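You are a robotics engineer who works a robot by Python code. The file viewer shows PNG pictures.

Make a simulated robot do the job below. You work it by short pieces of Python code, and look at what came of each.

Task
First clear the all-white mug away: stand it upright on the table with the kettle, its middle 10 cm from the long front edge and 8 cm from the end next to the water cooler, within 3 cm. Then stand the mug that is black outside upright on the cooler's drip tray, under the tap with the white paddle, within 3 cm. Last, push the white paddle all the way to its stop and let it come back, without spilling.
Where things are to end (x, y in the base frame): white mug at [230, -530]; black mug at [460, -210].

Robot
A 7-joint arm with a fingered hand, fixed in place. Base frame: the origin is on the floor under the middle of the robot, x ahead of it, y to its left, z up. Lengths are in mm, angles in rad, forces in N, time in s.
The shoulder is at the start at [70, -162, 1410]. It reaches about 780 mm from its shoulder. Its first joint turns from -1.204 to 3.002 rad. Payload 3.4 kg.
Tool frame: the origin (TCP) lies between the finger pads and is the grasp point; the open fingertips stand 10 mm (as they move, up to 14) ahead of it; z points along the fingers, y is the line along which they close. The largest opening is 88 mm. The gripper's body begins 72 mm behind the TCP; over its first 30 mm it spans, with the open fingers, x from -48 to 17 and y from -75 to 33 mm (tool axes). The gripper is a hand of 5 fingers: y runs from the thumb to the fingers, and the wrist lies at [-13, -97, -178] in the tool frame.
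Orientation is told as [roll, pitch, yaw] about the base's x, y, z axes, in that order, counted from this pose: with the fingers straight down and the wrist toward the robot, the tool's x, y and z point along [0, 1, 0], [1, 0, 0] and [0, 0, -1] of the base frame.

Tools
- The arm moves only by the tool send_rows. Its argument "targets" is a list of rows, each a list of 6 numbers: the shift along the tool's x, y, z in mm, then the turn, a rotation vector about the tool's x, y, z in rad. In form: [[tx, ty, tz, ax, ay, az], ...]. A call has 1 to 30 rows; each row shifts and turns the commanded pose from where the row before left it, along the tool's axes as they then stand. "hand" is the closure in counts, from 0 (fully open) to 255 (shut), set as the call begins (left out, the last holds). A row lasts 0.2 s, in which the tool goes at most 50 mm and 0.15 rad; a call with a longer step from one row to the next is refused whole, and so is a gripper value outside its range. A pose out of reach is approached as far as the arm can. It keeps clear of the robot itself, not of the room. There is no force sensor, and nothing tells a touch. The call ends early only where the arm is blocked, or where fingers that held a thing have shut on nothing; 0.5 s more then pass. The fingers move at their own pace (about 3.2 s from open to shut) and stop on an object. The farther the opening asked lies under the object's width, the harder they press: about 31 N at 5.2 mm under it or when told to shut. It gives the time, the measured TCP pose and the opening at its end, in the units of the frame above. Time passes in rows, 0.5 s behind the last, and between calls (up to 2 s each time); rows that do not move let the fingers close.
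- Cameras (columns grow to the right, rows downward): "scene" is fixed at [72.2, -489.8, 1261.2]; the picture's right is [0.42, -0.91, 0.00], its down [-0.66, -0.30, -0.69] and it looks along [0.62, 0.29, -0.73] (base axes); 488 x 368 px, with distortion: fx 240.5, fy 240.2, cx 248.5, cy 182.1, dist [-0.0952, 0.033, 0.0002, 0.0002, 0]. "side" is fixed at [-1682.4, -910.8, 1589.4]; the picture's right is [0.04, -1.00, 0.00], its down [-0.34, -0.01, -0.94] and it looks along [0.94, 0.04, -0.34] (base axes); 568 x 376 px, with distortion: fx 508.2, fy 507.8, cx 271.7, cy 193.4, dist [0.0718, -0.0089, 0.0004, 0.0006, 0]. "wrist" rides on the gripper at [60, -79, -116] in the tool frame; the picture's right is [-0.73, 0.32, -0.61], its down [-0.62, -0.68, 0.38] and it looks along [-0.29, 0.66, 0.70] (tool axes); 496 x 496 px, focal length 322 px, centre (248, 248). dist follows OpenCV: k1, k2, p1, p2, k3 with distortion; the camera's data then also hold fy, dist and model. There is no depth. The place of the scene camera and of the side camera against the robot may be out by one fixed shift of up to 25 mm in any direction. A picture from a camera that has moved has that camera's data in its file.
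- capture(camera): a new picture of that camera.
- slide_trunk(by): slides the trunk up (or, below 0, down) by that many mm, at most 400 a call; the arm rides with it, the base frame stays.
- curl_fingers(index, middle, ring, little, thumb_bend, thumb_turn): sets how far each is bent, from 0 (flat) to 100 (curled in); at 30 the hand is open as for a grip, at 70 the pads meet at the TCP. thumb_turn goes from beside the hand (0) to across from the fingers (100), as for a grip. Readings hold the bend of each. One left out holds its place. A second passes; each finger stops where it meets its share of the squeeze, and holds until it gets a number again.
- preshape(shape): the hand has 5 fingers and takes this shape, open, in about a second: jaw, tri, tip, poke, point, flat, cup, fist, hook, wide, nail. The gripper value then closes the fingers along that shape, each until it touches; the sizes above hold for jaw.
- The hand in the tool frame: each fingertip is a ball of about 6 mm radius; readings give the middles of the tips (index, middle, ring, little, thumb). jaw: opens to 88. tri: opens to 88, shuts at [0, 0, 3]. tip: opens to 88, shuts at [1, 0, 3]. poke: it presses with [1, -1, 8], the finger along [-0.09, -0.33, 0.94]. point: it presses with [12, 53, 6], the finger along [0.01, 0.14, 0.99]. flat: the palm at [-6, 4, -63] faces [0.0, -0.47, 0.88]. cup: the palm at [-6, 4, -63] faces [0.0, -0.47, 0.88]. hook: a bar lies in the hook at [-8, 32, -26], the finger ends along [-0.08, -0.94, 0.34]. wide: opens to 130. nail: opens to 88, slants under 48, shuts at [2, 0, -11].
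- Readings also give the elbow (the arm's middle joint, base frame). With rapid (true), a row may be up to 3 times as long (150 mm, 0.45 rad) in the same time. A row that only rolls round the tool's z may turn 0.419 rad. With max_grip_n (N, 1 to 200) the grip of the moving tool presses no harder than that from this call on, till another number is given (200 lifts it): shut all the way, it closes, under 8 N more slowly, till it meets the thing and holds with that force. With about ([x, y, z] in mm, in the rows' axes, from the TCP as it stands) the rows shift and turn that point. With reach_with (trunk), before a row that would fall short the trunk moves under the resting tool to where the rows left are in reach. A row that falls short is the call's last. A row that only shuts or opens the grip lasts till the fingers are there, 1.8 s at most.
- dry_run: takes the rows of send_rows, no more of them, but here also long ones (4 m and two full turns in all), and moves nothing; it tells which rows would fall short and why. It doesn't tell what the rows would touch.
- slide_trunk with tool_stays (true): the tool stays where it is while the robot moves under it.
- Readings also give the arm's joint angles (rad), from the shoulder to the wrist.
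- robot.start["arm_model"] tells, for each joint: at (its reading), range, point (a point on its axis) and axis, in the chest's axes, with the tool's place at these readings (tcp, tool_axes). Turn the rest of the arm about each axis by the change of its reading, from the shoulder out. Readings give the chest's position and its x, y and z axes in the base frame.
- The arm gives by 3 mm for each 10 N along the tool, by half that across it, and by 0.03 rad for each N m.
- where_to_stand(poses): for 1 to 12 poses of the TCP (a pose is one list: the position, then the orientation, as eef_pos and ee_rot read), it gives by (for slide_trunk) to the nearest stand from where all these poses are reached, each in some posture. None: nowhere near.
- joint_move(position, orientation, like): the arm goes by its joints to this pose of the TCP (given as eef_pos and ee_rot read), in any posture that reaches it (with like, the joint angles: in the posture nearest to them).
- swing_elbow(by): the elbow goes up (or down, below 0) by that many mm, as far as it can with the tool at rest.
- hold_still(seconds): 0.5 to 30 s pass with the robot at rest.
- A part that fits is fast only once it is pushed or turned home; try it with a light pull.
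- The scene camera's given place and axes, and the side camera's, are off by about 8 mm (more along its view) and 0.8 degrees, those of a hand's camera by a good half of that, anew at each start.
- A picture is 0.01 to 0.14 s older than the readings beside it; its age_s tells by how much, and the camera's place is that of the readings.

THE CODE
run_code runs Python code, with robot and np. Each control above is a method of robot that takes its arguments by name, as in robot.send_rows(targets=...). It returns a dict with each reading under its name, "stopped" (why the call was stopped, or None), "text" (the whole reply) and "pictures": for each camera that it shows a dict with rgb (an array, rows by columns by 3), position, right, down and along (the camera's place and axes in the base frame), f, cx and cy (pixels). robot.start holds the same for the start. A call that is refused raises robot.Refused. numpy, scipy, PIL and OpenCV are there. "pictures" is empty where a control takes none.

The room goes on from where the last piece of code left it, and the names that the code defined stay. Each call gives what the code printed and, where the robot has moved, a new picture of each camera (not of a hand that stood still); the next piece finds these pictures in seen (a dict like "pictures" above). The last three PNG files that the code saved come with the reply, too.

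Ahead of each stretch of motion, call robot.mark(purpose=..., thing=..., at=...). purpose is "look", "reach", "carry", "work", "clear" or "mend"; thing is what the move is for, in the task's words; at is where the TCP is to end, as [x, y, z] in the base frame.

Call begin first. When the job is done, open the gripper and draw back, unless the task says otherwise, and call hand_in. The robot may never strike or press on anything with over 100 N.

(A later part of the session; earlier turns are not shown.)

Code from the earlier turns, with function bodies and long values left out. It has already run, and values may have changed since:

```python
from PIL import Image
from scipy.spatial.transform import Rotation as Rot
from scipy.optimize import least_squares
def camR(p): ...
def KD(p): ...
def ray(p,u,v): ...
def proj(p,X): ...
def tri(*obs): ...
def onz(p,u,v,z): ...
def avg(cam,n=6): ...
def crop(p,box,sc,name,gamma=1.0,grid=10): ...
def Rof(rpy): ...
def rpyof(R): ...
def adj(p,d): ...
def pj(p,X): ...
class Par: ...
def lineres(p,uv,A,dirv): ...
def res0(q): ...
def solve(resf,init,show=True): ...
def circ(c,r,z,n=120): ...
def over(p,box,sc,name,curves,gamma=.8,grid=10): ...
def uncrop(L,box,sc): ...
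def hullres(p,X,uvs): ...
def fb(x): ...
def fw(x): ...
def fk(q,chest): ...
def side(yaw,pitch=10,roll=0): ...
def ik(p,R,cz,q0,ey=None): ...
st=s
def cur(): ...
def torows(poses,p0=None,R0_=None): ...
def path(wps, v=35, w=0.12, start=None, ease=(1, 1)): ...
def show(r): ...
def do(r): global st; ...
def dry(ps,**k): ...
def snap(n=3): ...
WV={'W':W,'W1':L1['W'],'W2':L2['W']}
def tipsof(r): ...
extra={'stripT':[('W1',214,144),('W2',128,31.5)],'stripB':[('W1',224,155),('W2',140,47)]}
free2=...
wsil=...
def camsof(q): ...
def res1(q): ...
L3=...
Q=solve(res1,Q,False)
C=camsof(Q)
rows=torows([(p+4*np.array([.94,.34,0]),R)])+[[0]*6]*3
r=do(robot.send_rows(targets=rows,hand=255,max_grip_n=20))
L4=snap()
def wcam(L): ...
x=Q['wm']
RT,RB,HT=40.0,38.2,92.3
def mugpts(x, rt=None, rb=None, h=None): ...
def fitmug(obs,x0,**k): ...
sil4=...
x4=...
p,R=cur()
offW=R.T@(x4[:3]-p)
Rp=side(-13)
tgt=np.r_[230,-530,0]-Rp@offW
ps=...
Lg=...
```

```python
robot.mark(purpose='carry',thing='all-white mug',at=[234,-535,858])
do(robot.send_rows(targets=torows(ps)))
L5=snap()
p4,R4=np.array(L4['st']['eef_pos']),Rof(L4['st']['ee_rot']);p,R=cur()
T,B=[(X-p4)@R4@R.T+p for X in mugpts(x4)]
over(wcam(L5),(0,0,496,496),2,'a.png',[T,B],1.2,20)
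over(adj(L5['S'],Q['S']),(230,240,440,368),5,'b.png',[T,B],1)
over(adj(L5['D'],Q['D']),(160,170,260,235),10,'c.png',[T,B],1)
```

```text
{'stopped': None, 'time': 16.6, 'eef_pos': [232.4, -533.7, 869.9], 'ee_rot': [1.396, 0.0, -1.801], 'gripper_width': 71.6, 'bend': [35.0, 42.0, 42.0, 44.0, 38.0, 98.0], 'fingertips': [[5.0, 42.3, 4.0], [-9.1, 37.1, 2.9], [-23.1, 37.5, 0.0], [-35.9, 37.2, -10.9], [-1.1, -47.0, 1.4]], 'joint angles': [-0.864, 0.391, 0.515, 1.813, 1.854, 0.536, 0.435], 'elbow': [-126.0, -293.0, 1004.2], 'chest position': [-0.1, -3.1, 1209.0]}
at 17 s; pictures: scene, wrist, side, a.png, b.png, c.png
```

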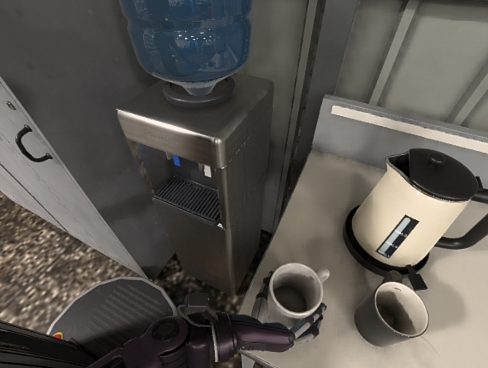

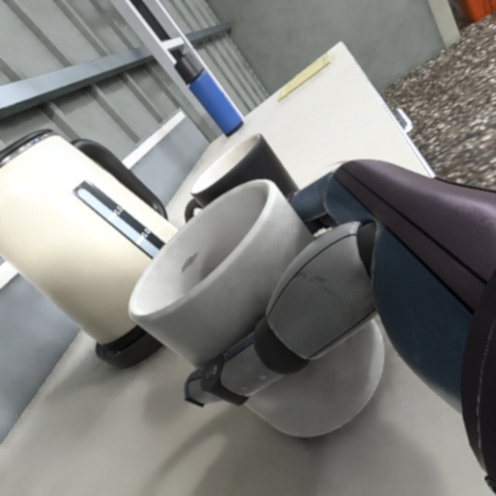

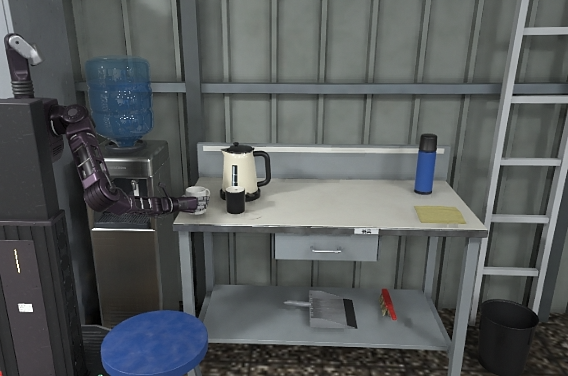

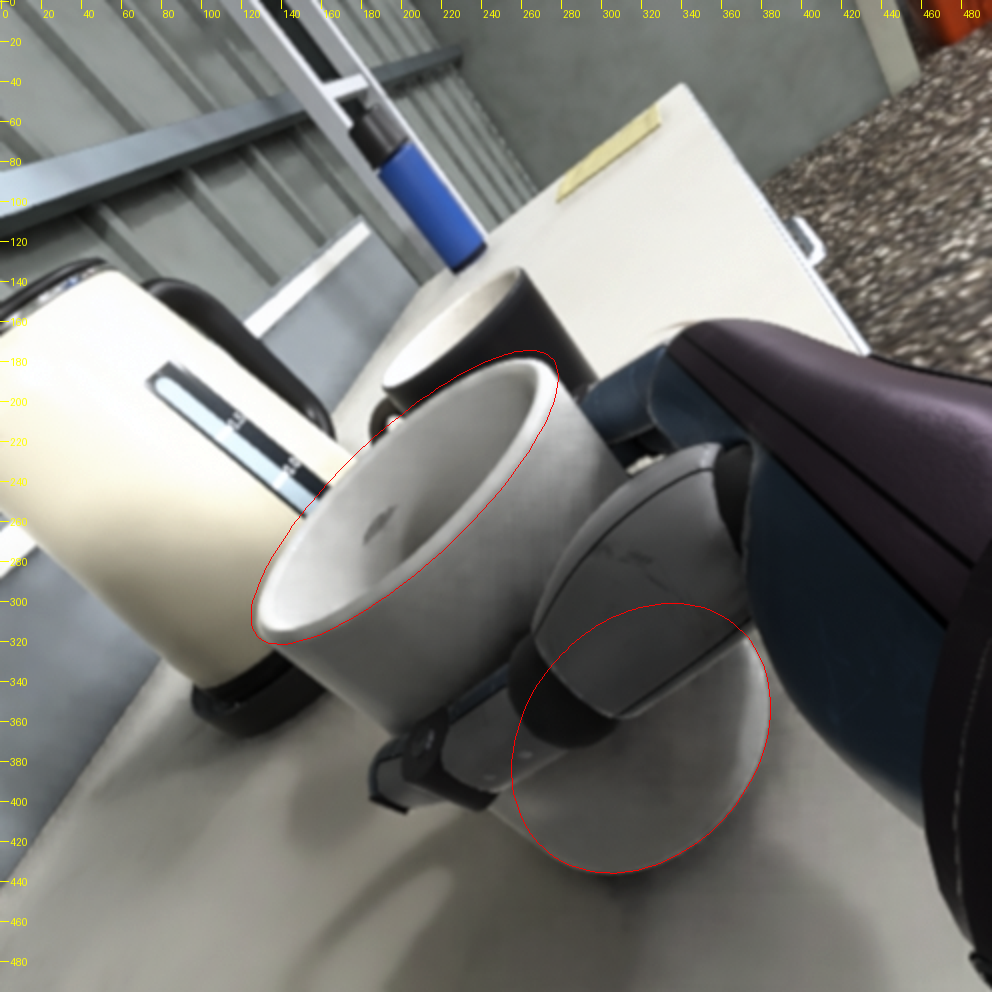

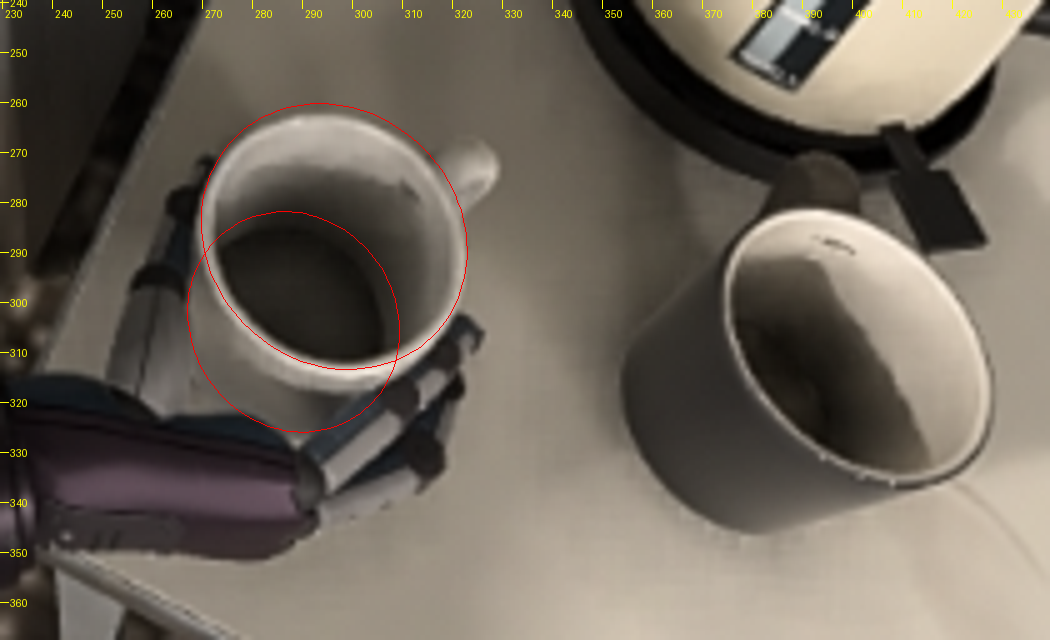

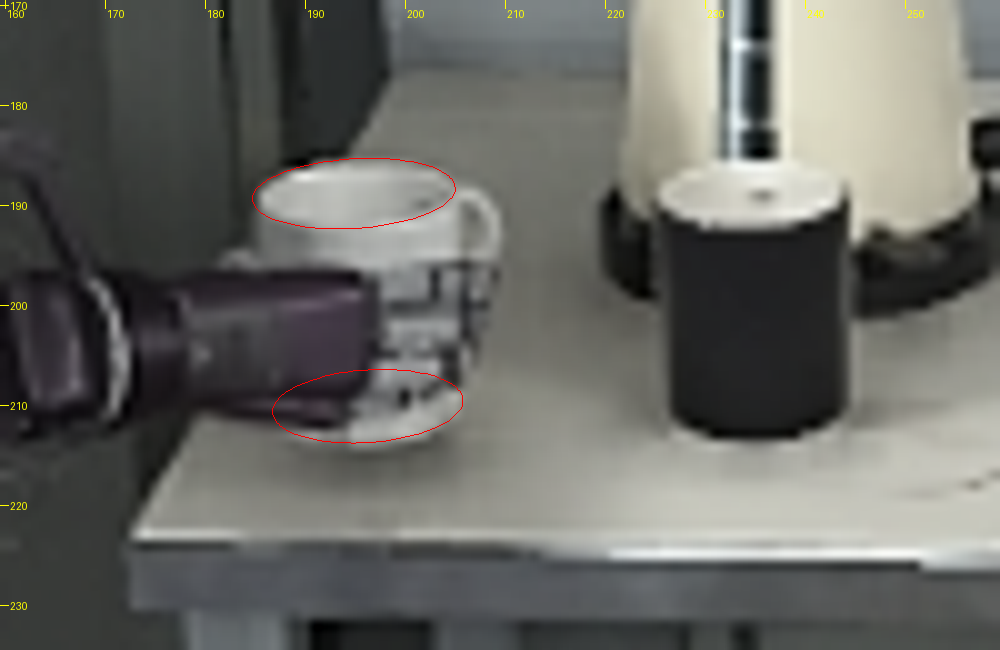

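```python
WV['W5']=L5['W'];Q['jW5']=np.zeros(6)
extra['gaugeTL']=[('W5',72.5,190.3)];extra['gaugeTR']=[('W5',84.3,180)]
m5={'W5':uncrop([(525,358),(470,373),(400,420),(300,525),(256,620),(272,645),(385,728),(570,395),(620,465),(768,710),(742,800),(685,852),(610,873),(540,850)],(0,0),2),
'S':uncrop([(322,112),(400,133),(455,195),(467,260),(440,340),(335,392),(250,358),(202,245),(222,168)],(230,240),5),
'D':uncrop([(258,215),(456,200),(360,159),(370,447)],(160,170),10)}
bs5=uncrop([(512,267),(470,290),(420,335),(382,383),(392,400),(545,305),(590,375)],(0,0),2)
Q['m5']=np.r_[228,-529,903,0,0]
def res2(q):
    r=res1(q);C=camsof(q);w=q['wm']
    T,B=mugpts(q['m5'],w[2],w[4],w[3]-w[5])
    r['m5W']=hullres(C['W5'],np.r_[T,B],m5['W5'])/1.3;r['m5S']=hullres(C['S'],T,m5['S'])/.7;r['m5D']=hullres(C['D'],np.r_[T,B],m5['D'])/.7;r['m5t']=q['m5'][3:]/.03
    x=q['bm'];r['b5']=hullres(C['W5'],np.r_[circ(x[:2],x[2],x[3],60),circ(x[:2],x[4],q['t0'][2]+3,60)],bs5)
    ey=np.array([-q['yaw'],1,0])
    r['tFR5']=(pj(C['W5'],q['t0']-ey*q['tL'])[0]-(341.3,41))/1.2;r['tf5']=lineres(C['W5'],(428,172),q['t0'],ey)/2.5
    return r
Q=solve(res2,Q,False);C=camsof(Q)
for k in('S','W','t0','tr','wm','bm','m5','wpBR','wpBL','wpTL','noz','alcBR'): print(k,np.round(Q[k],3))
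print({k:np.round(v,1).tolist() for k,v in res2(Q).items() if np.abs(v).max()>1.8})
crop(L5['S'],(140,140,240,235),10,'a.png',.55)
crop(L5['W'],(160,110,320,240),6,'b.png',.7)
```

```text
S [25.814 -2.704 -3.307  0.002 -0.008  0.008]
W [ 1.566  6.048 -5.619  0.008  0.007  0.003]
t0 [ 134.201 -453.377  795.959]
tr [ 401.166 -149.933  673.37 ]
wm [ 444.384 -175.618   40.024  771.789   38.244  679.208]
bm [ 266.399 -682.012   39.252  893.598   36.157]
m5 [ 227.908 -529.504  903.544    0.002   -0.012]
wpBR [ 484.578 -215.141  764.495]
wpBL [ 485.101 -193.692  764.974]
wpTL [ 488.785 -193.77   832.357]
noz [ 462.759 -204.124  813.561]
alcBR [ 514.374 -270.449  670.122]
{'stripTW1': [2.0, 0.6], 'alcBRW1': [0.6, -2.0], 'alcTRW2': [1.0, 2.2], 'm5S': [0.5, 1.3, 0.9, -0.7, -0.9, 2.3, 2.9, -0.4, -0.8]}
at 17 s; pictures: a.png, b.png
```

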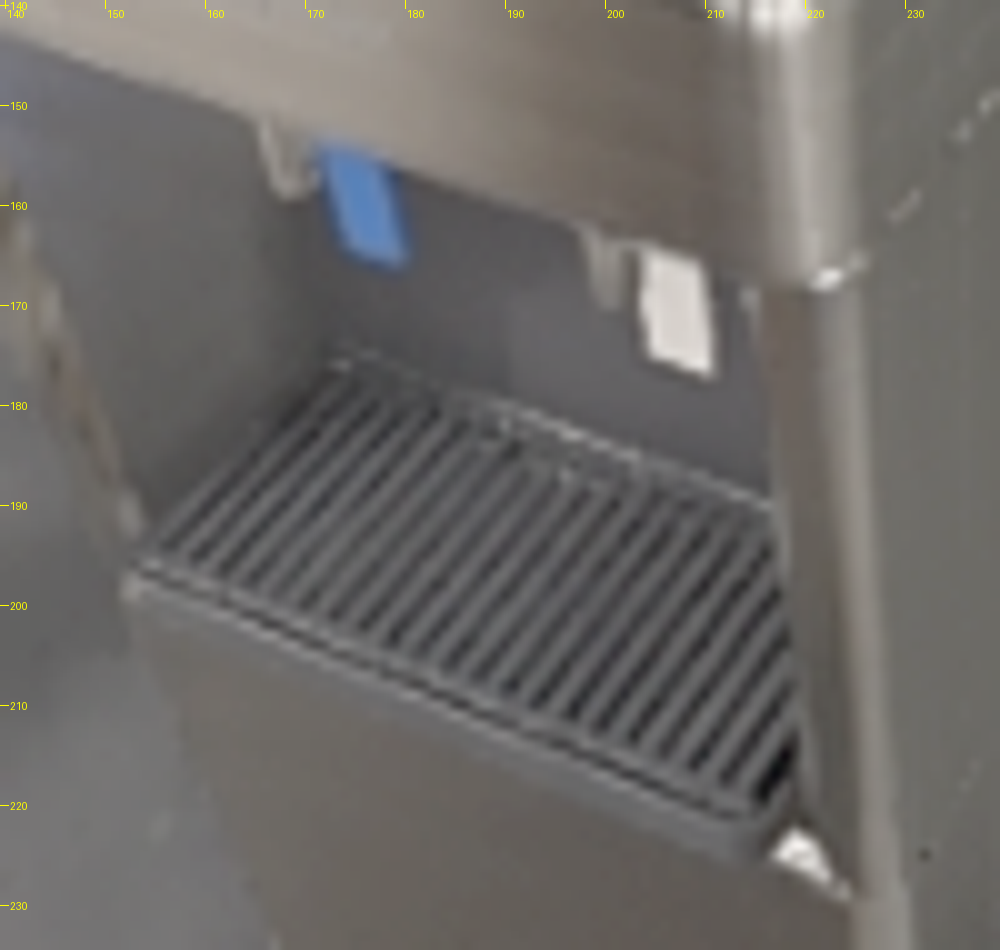

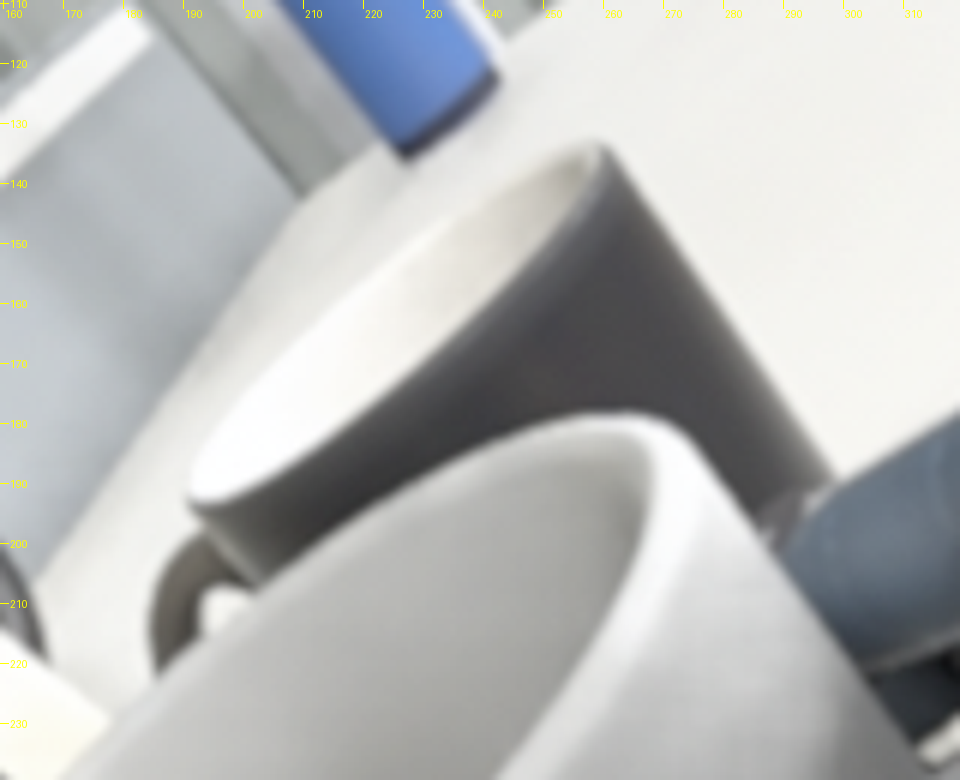

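```python
ps=path([((235.5,-535.5,858),Rp)],v=7)
do(robot.send_rows(targets=torows(ps)))
L6=snap()
a=crop(L5['W'],(110,160,400,450),2,None,.7);b=crop(L6['W'],(110,160,400,450),2,None,.7)
def pair(a,b,name):
    im=Image.new('RGB',(a.width+b.width,max(a.height,b.height)));im.paste(a,(0,0));im.paste(b,(a.width,0));im.save(name)
pair(a,b,'a.png')
pair(crop(L5['D'],(170,175,220,230),11,None),crop(L6['D'],(170,175,220,230),11,None),'b.png')
```

```text
{'stopped': None, 'time': 17.9, 'eef_pos': [234.2, -537.6, 860.8], 'ee_rot': [1.397, -0.001, -1.8], 'gripper_width': 71.0, 'bend': [36.0, 42.0, 42.0, 44.0, 38.0, 98.0], 'fingertips': [[5.2, 41.7, 4.3], [-9.1, 37.1, 2.9], [-23.1, 37.5, 0.0], [-36.4, 36.8, -10.8], [1.0, -47.6, 1.4]], 'joint angles': [-0.827, 0.393, 0.501, 1.758, 1.794, 0.529, 0.483], 'elbow': [-119.0, -295.2, 1003.2], 'chest position': [-2.1, -1.9, 1210.4]}
at 18 s; pictures: scene, wrist, side, a.png, b.png
```

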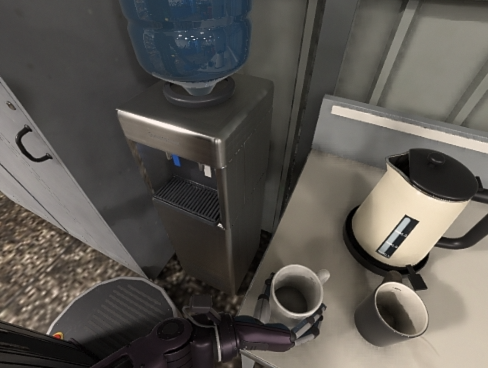

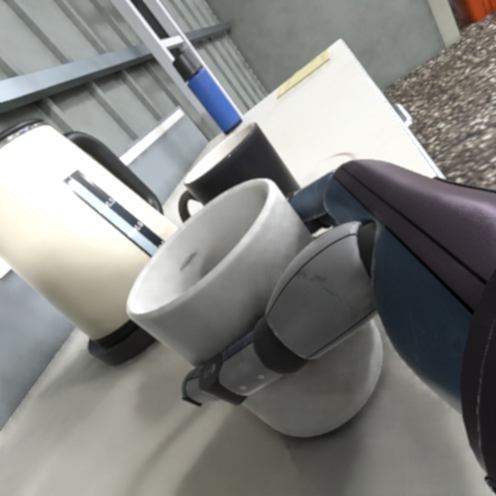

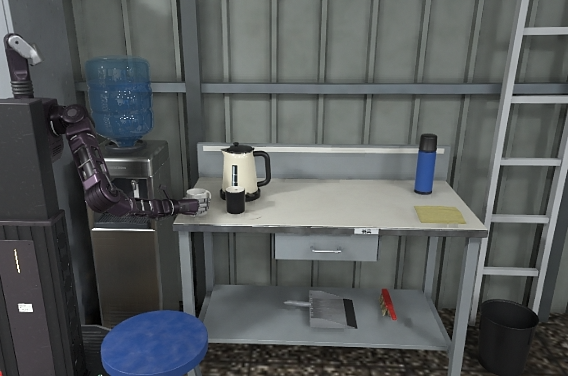

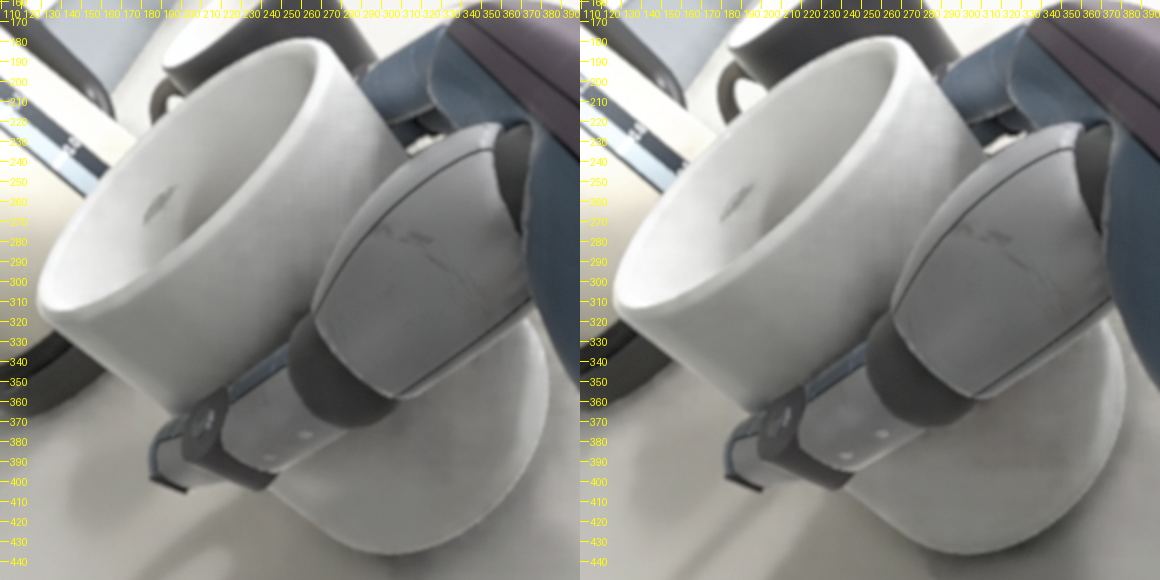

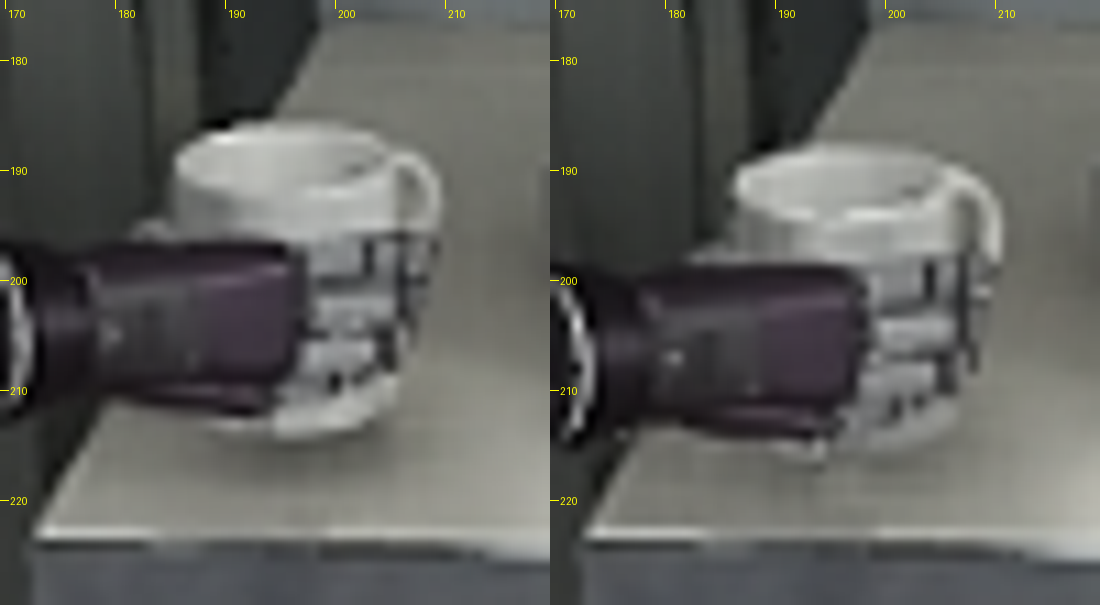

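```python
robot.mark(purpose='clear',thing='all-white mug',at=[150,-530,866])
p,R=cur()
do(robot.send_rows(targets=torows([(p+[0,0,-1],R)])+[[0]*6]*2,hand=45))
ps=path([((175,-524,863),Rp),((146,-545,866),Rp),((143,-625,866),Rp),((165,-660,864),Rp),((205,-671.5,862),Rp)],v=32)
print(len(ps),dry(ps),[a.round().tolist() for a,b in ps])
```

```text
{'stopped': None, 'time': 19.0, 'eef_pos': [234.8, -537.1, 856.5], 'ee_rot': [1.396, 0.003, -1.802], 'gripper_width': 112.5, 'bend': [23.0, 24.0, 23.0, 20.0, 0.0, 100.0], 'fingertips': [[5.0, 59.3, -5.4], [-9.0, 59.3, -1.6], [-22.9, 59.4, -4.8], [-34.9, 53.9, -19.7], [-0.7, -63.0, -5.7]], 'joint angles': [-0.824, 0.391, 0.499, 1.749, 1.785, 0.525, 0.492], 'elbow': [-119.0, -291.7, 998.8], 'chest position': [-1.9, -2.4, 1210.3]}
10 every row is in reach [[222.0, -531.0, 858.0], [198.0, -525.0, 861.0], [169.0, -525.0, 864.0], [146.0, -546.0, 866.0], [144.0, -575.0, 866.0], [143.0, -609.0, 866.0], [147.0, -640.0, 866.0], [169.0, -662.0, 864.0], [191.0, -670.0, 863.0], [205.0, -672.0, 862.0]]
at 19 s; pictures: scene, wrist, side
```

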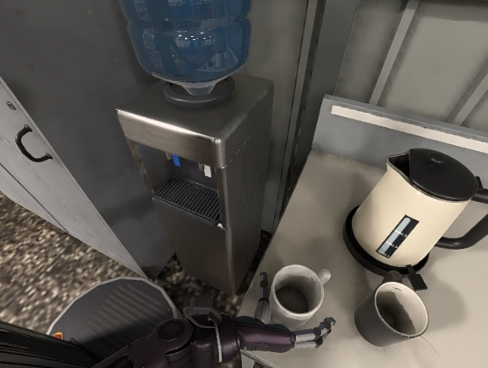

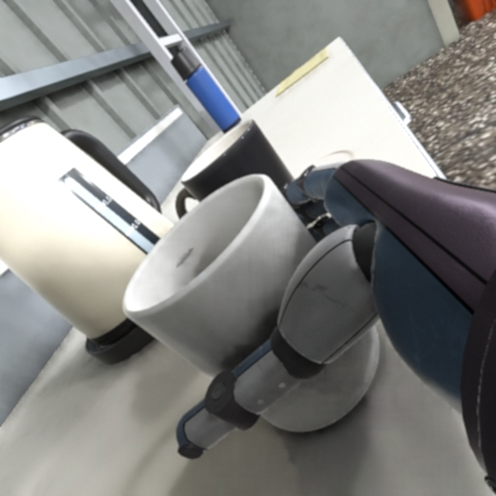

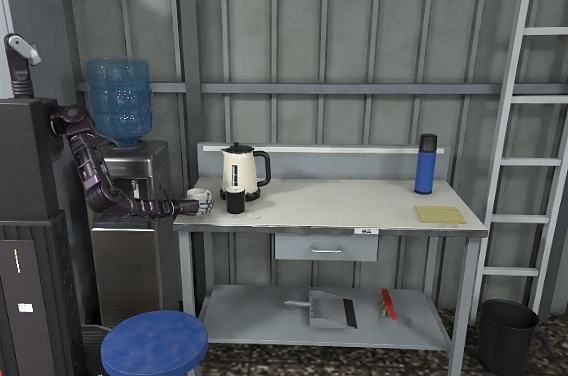

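```python
pa=path([((190,-525,862),Rp),((150,-530,866),Rp)],v=35,ease=(1,0))
pb=path([((143,-615,866),Rp),((165,-660,864),Rp),((205,-671.5,862),Rp)],v=38,start=pa[-1],ease=(0,1))
d=dry(pa+pb);print(d)
if 'every row' in d:
    rows=torows(pa+pb)
    do(robot.send_rows(targets=rows[:len(pa)]))
    robot.mark(purpose='reach',thing='mug that is black outside',at=[271,-687,860])
    if st['stopped'] is None: do(robot.send_rows(targets=rows[len(pa):]))
    L7=snap()
    x=Q['bm'];cv=[circ(x[:2],x[2],x[3]),circ(x[:2],x[4],799),circ((231,-532),40,893),circ((231,-532),38,800)]
    over(wcam(L7),(0,100,400,496),3,'a.png',cv,.7,20)
    over(adj(L7['S'],Q['S']),(230,240,440,368),5,'b.png',cv,.8)
```

```text
every row is in reach
{'stopped': None, 'time': 20.5, 'eef_pos': [151.7, -529.2, 866.0], 'ee_rot': [1.396, 0.003, -1.802], 'gripper_width': 107.9, 'bend': [24.0, 24.0, 23.0, 17.0, 0.0, 100.0], 'fingertips': [[4.5, 58.8, -3.5], [-9.0, 59.3, -1.6], [-23.1, 59.2, -5.9], [-35.9, 56.1, -21.8], [0.6, -59.3, -4.4]], 'joint angles': [-1.038, 0.302, 0.565, 1.782, 1.485, 0.524, 0.867], 'elbow': [-167.1, -270.0, 1039.8], 'chest position': [-2.1, -2.4, 1210.4]}
{'stopped': None, 'time': 22.0, 'eef_pos': [206.7, -672.0, 860.6], 'ee_rot': [1.4, 0.006, -1.795], 'gripper_width': 107.9, 'bend': [24.0, 24.0, 23.0, 17.0, 0.0, 100.0], 'fingertips': [[4.5, 58.8, -3.5], [-9.0, 59.3, -1.6], [-23.1, 59.2, -5.9], [-35.9, 56.1, -21.8], [0.6, -59.3, -4.4]], 'joint angles': [-0.801, 0.686, 0.546, 1.232, 1.332, 0.443, 1.272], 'elbow': [-76.9, -370.4, 1031.8], 'chest position': [-1.3, -2.9, 1208.7]}
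at 22 s; pictures: scene, wrist, side, a.png, b.png
```

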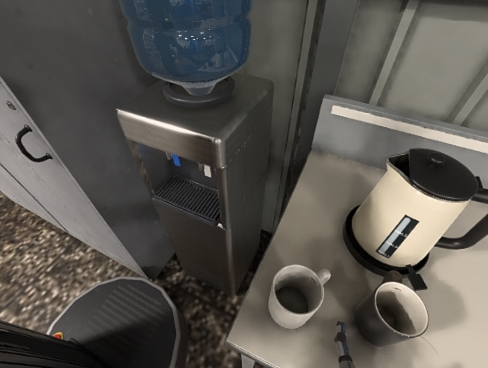

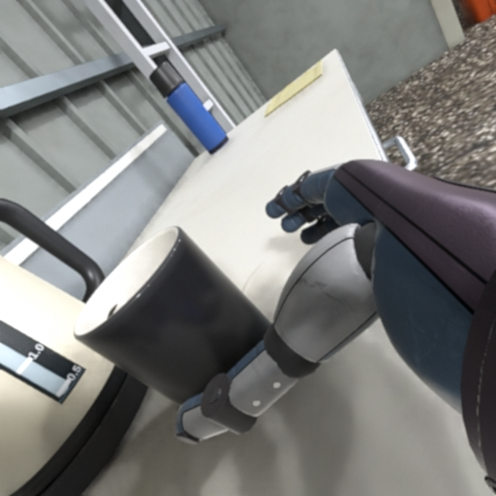

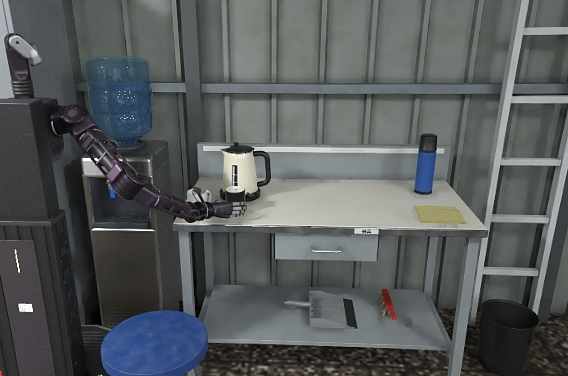

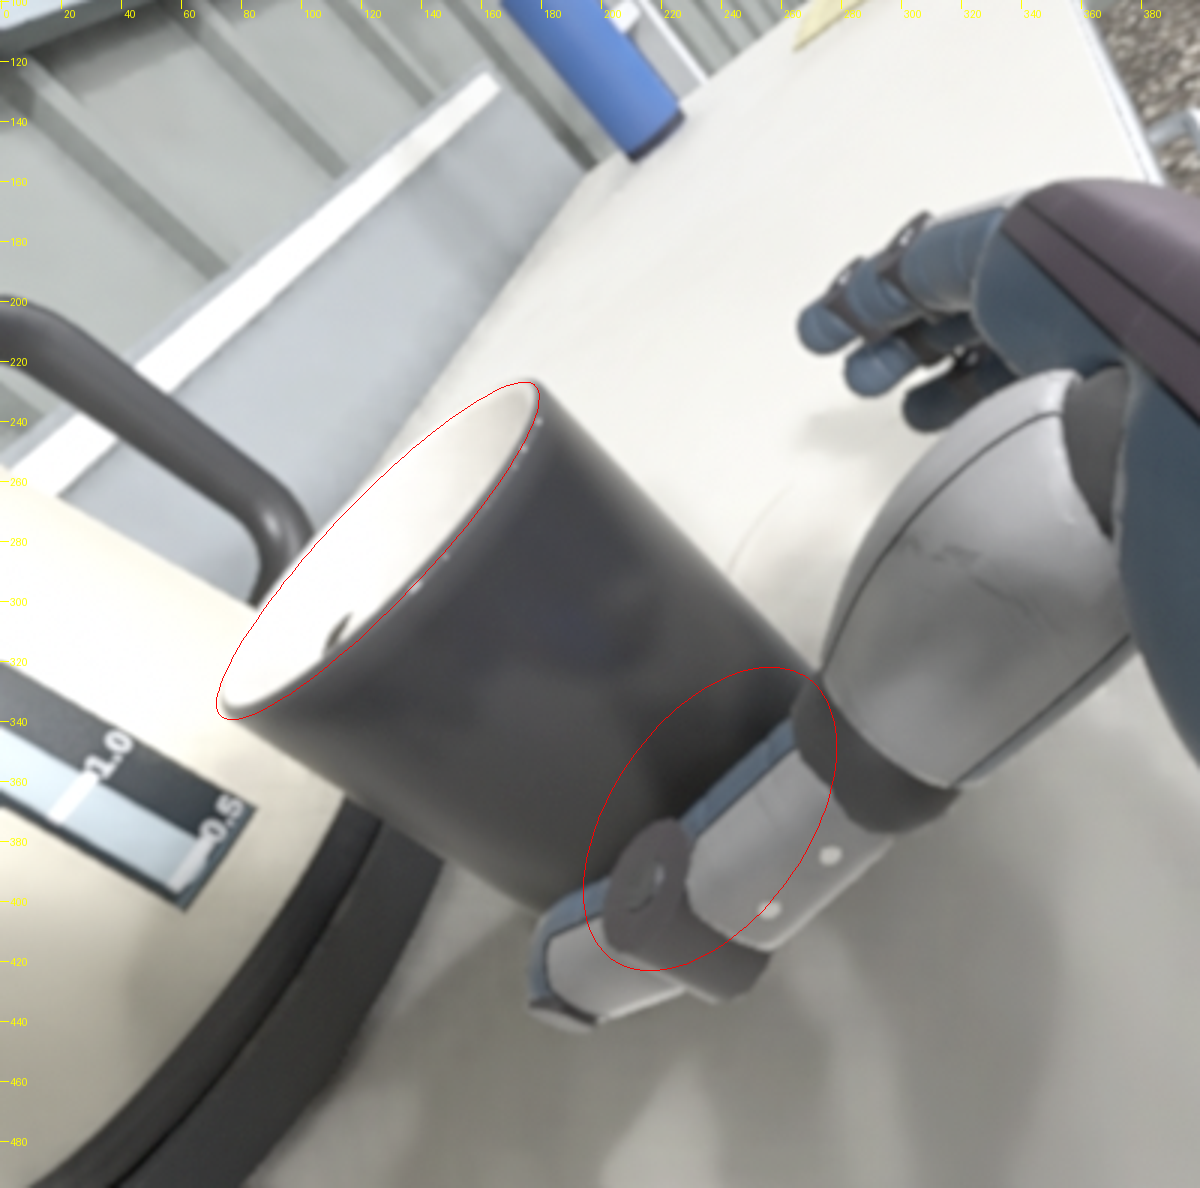

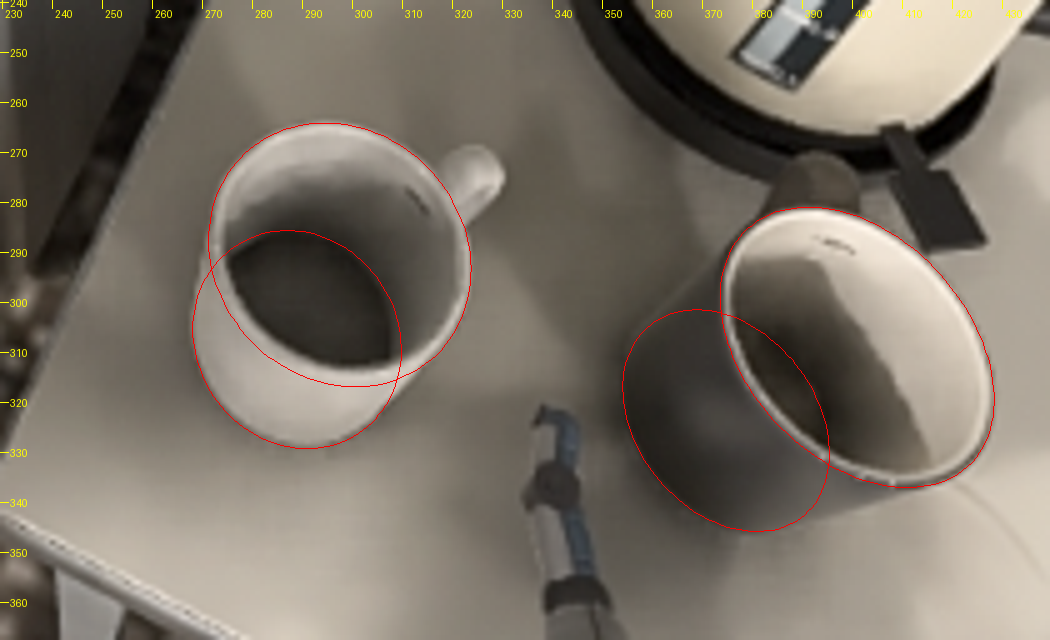

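```python
mk=tri((C['S'],396.8,288.2),(wcam(L7),112,310),(C['D'],235.7,189));print('handle mark',mk,np.degrees(np.arctan2(mk[0][1]+682,mk[0][0]-266.4)))
o,d=ray(C['W5'],184,214);print('handle tip',o+d*(-678-o[1])/d[1])
ps=path([((270.3,-687,859),Rp)],v=20)
do(robot.send_rows(targets=torows(ps)))
if st['stopped'] is None:
    do(robot.send_rows(targets=[[0]*6]*3,hand=255,max_grip_n=20))
L8=snap()
over(wcam(L8),(80,130,420,470),3,'a.png',cv[:2],.6,20)
over(adj(L8['S'],Q['S']),(250,240,460,368),5,'b.png',cv,.7)
```

```text
handle mark (array([ 300.8, -682.3,  880. ]), [0.9, 1.0, 0.3]) -0.49965982886361954
handle tip [ 330.88554482 -678.          877.55980251]
{'stopped': None, 'time': 23.5, 'eef_pos': [269.7, -686.5, 859.1], 'ee_rot': [1.394, 0.002, -1.795], 'gripper_width': 107.9, 'bend': [24.0, 24.0, 23.0, 17.0, 0.0, 100.0], 'fingertips': [[4.5, 58.8, -3.5], [-9.0, 59.3, -1.6], [-23.1, 59.2, -5.9], [-35.9, 56.1, -21.8], [0.6, -59.3, -4.4]], 'joint angles': [-0.572, 0.723, 0.517, 1.134, 1.36, 0.34, 1.133], 'elbow': [-28.8, -376.3, 1007.4], 'chest position': [-1.2, -2.9, 1208.7]}
{'stopped': None, 'time': 26.5, 'eef_pos': [269.9, -686.5, 859.5], 'ee_rot': [1.396, -0.005, -1.795], 'gripper_width': 73.0, 'bend': [36.0, 41.0, 41.0, 43.0, 37.0, 98.0], 'fingertips': [[4.5, 41.7, 4.2], [-9.8, 37.1, 3.7], [-23.6, 38.2, -0.1], [-35.8, 37.7, -10.9], [0.3, -49.0, 0.7]], 'joint angles': [-0.571, 0.723, 0.517, 1.134, 1.36, 0.342, 1.129], 'elbow': [-28.4, -373.0, 1010.2], 'chest position': [-1.1, -2.9, 1208.7]}
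at 27 s; pictures: scene, wrist, side, a.png, b.png
```

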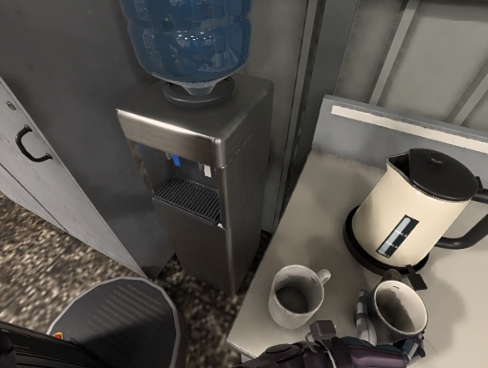

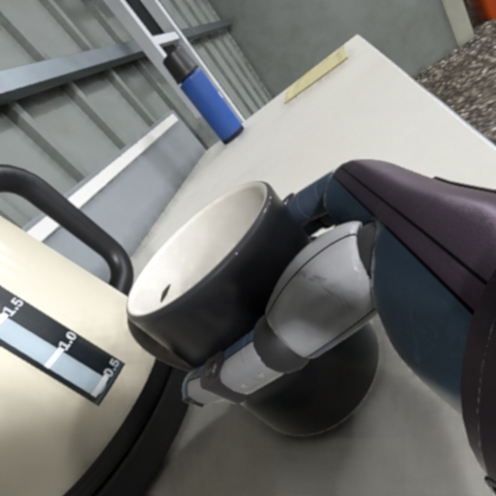

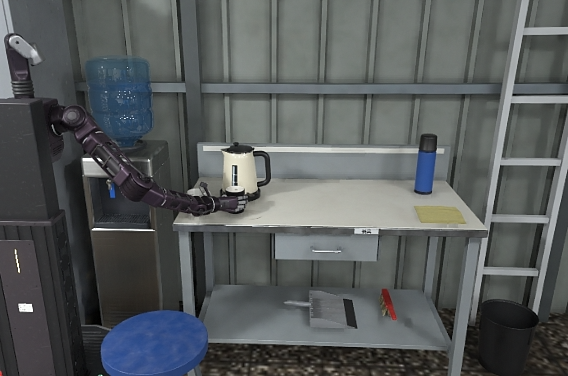

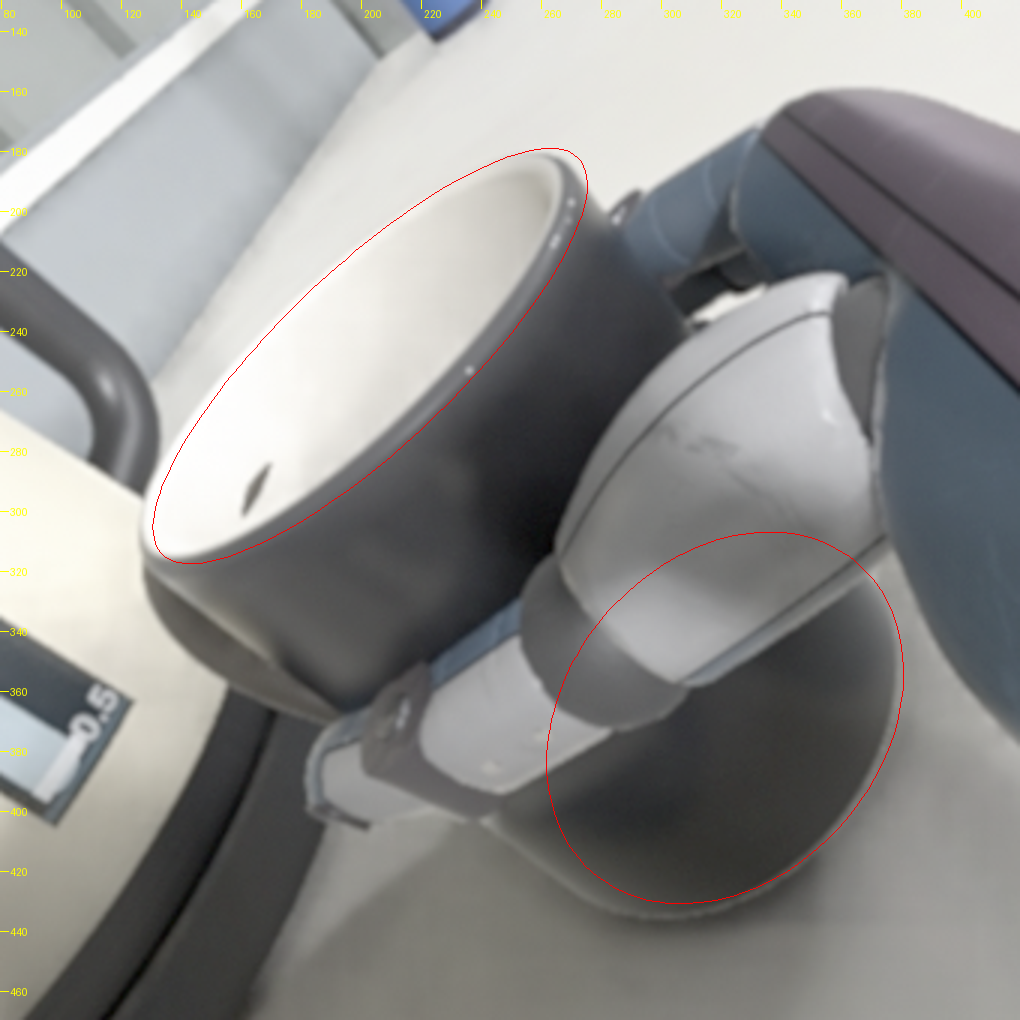

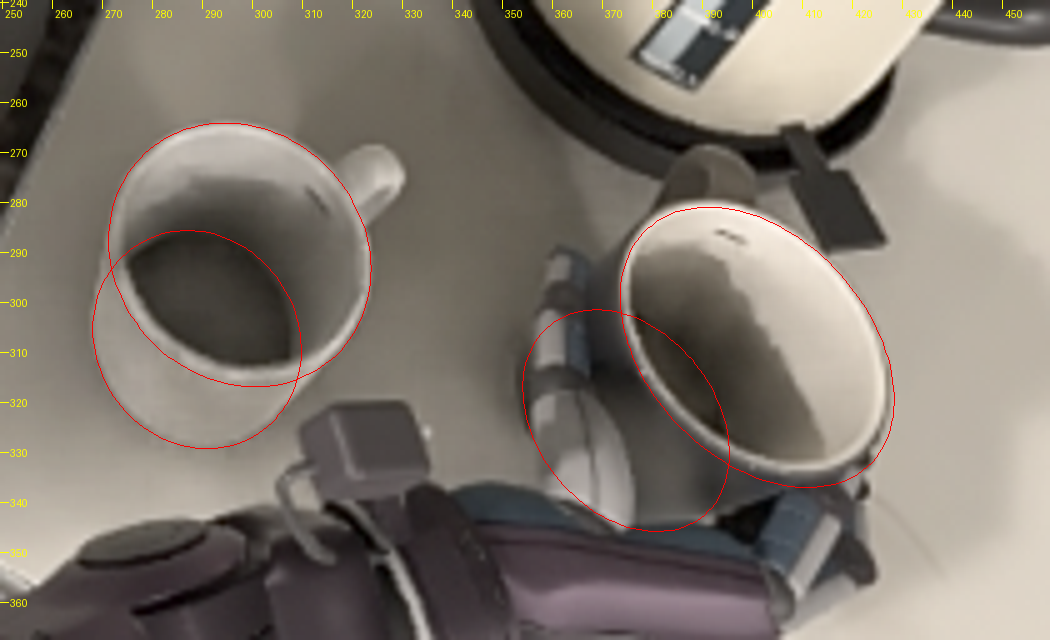

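```python
BK=dict(rt=39.25,rb=36.2,h=94.6)
sil8=uncrop([(545,153),(142,520),(150,562),(590,205),(670,300),(900,720),(860,830),(770,898),(670,920),(570,890),(495,830),(330,265)],(80,130),3)
x8=fitmug([(wcam(L8),'sil',sil8),(C['S'],'rim',uncrop([(705,202),(800,232),(865,310),(889,385),(865,455),(800,478),(700,440),(620,300)],(250,240),5))],[266,-680,893],**BK)
p8,R8=cur();offB=R8.T@(x8[:3]-p8);print(offB)
def intool(L,cam,uv,xt):
    p,R=np.array(L['st']['eef_pos']),Rof(L['st']['ee_rot']);o,d=ray(cam,*uv);o=R.T@(o-p);d=R.T@d;return (o+d*(xt-o[0])/d[0]).round()
out=[intool(L5,C['S'],uv,-9) for uv in uncrop([(466,385),(446,462),(430,485),(325,525),(300,548)],(230,240),5)]
for yw in(15,20): print(yw,[(o.tolist(),(side(yw)@o).round().tolist()) for o in out])
Rb=side(20);tb=np.r_[443,-200.5,0]-Rb@offB;tb[2]=p8[2]-122.5;print(tb)
ps=path([(p8+[-2,0,45],R8),((266,-660,975),side(-12)),((272,-540,990),side(-4)),((295,-390,955),side(10)),((322,-260,830),side(20)),((358,-203,757),Rb),((415,-199,747),Rb)],v=42)
print(len(ps),dry(ps),[a.round().tolist() for a,b in ps])
```

```text
mug [ 267.4 -680.4  894.8] [1.5 0.7] rms 1.18
[34.18063903 -5.24567548 -9.86289821]
15 [([-9.0, 51.0, -1.0], [11.0, -50.0, -9.0]), ([-9.0, 56.0, -26.0], [-12.0, -61.0, -4.0]), ([-9.0, 55.0, -35.0], [-21.0, -62.0, -3.0]), ([-9.0, 35.0, -64.0], [-53.0, -51.0, 2.0]), ([-9.0, 32.0, -73.0], [-63.0, -50.0, 4.0])]
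20 [([-9.0, 51.0, -1.0], [15.0, -49.0, -9.0]), ([-9.0, 56.0, -26.0], [-6.0, -62.0, -4.0]), ([-9.0, 55.0, -35.0], [-15.0, -64.0, -3.0]), ([-9.0, 35.0, -64.0], [-49.0, -55.0, 2.0]), ([-9.0, 32.0, -73.0], [-58.0, -55.0, 4.0])]
[ 448.34395927 -204.13728914  737.        ]
20 every row is in reach [[269.0, -686.0, 876.0], [268.0, -686.0, 906.0], [267.0, -676.0, 951.0], [266.0, -656.0, 976.0], [267.0, -622.0, 984.0], [270.0, -577.0, 989.0], [272.0, -534.0, 990.0], [277.0, -494.0, 986.0], [284.0, -453.0, 977.0], [290.0, -415.0, 965.0], [297.0, -381.0, 951.0], [302.0, -349.0, 929.0], [307.0, -320.0, 900.0], [313.0, -292.0, 868.0], [320.0, -266.0, 837.0], [330.0, -239.0, 805.0], [344.0, -212.0, 771.0], [366.0, -202.0, 754.0], [396.0, -199.0, 748.0], [415.0, -199.0, 747.0]]
at 27 s; pictures: scene, wrist, side
```

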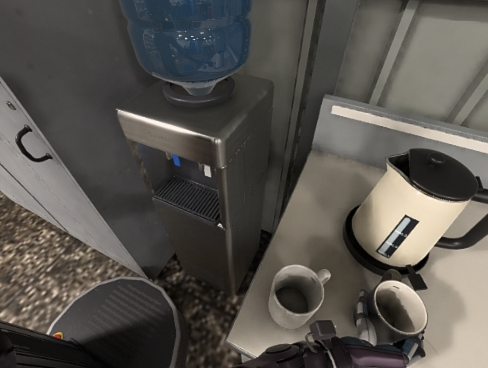

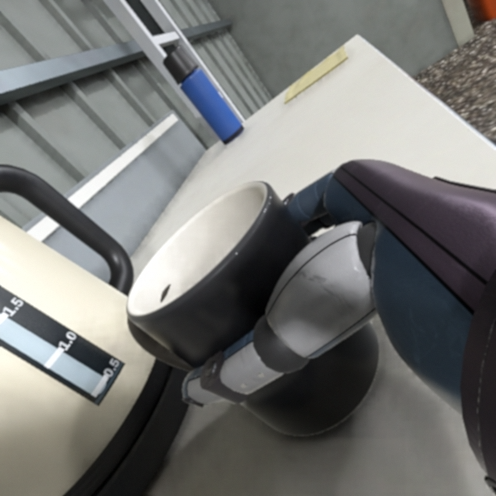

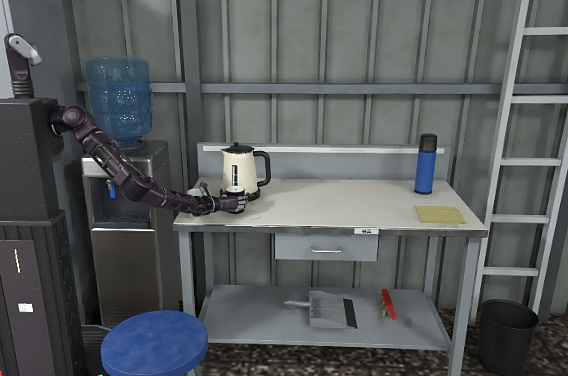

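```python
Rb=side(15);tb=np.r_[443.5,-197,0]-Rb@offB;tb[2]=p8[2]-122.5;print(tb)
ps=path([(p8+[-2,0,45],R8),((266,-660,975),side(-12)),((272,-540,990),side(-4)),((295,-390,955),side(10)),((322,-260,830),side(19)),((358,-203,757),side(18)),((420,-197,747),Rb)],v=42)
d=dry(ps+[(tb,Rb)]);print(d)
if 'every row' in d:
    robot.mark(purpose='carry',thing='mug that is black outside',at=[round(float(v)) for v in tb])
    do(robot.send_rows(targets=torows(ps)))
    L9=snap();p,R=cur()
    T,B=[(X-p8)@R8@R.T+p for X in mugpts(x8,**BK)]
    marks=[[Q[k]] for k in('wpBR','wpBL','wpTL','noz','bpBR','bpBL','tapF')]
    over(wcam(L9),(0,0,496,496),2,'a.png',[T,B]+marks,.6,20)
    over(adj(L9['S'],Q['S']),(150,150,240,245),11,'b.png',[T]+marks,.6)
    over(adj(L9['D'],Q['D']),(90,170,165,235),13,'c.png',[T],.6)
```

```text
[ 448.50661326 -201.08920489  737.        ]
every row is in reach
{'stopped': None, 'time': 31.8, 'eef_pos': [420.8, -195.4, 747.8], 'ee_rot': [1.393, -0.003, -1.306], 'gripper_width': 74.0, 'bend': [35.0, 42.0, 41.0, 42.0, 37.0, 99.0], 'fingertips': [[4.3, 43.7, 4.1], [-10.0, 36.8, 4.8], [-23.6, 38.2, -0.1], [-35.8, 37.7, -10.9], [-1.0, -49.3, 1.3]], 'joint angles': [-0.279, 0.176, -0.291, 1.428, 1.326, 0.716, 0.436], 'elbow': [10.0, -208.8, 905.8], 'chest position': [-0.1, -2.0, 1210.5]}
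at 32 s; pictures: scene, wrist, side, a.png, b.png, c.png
```

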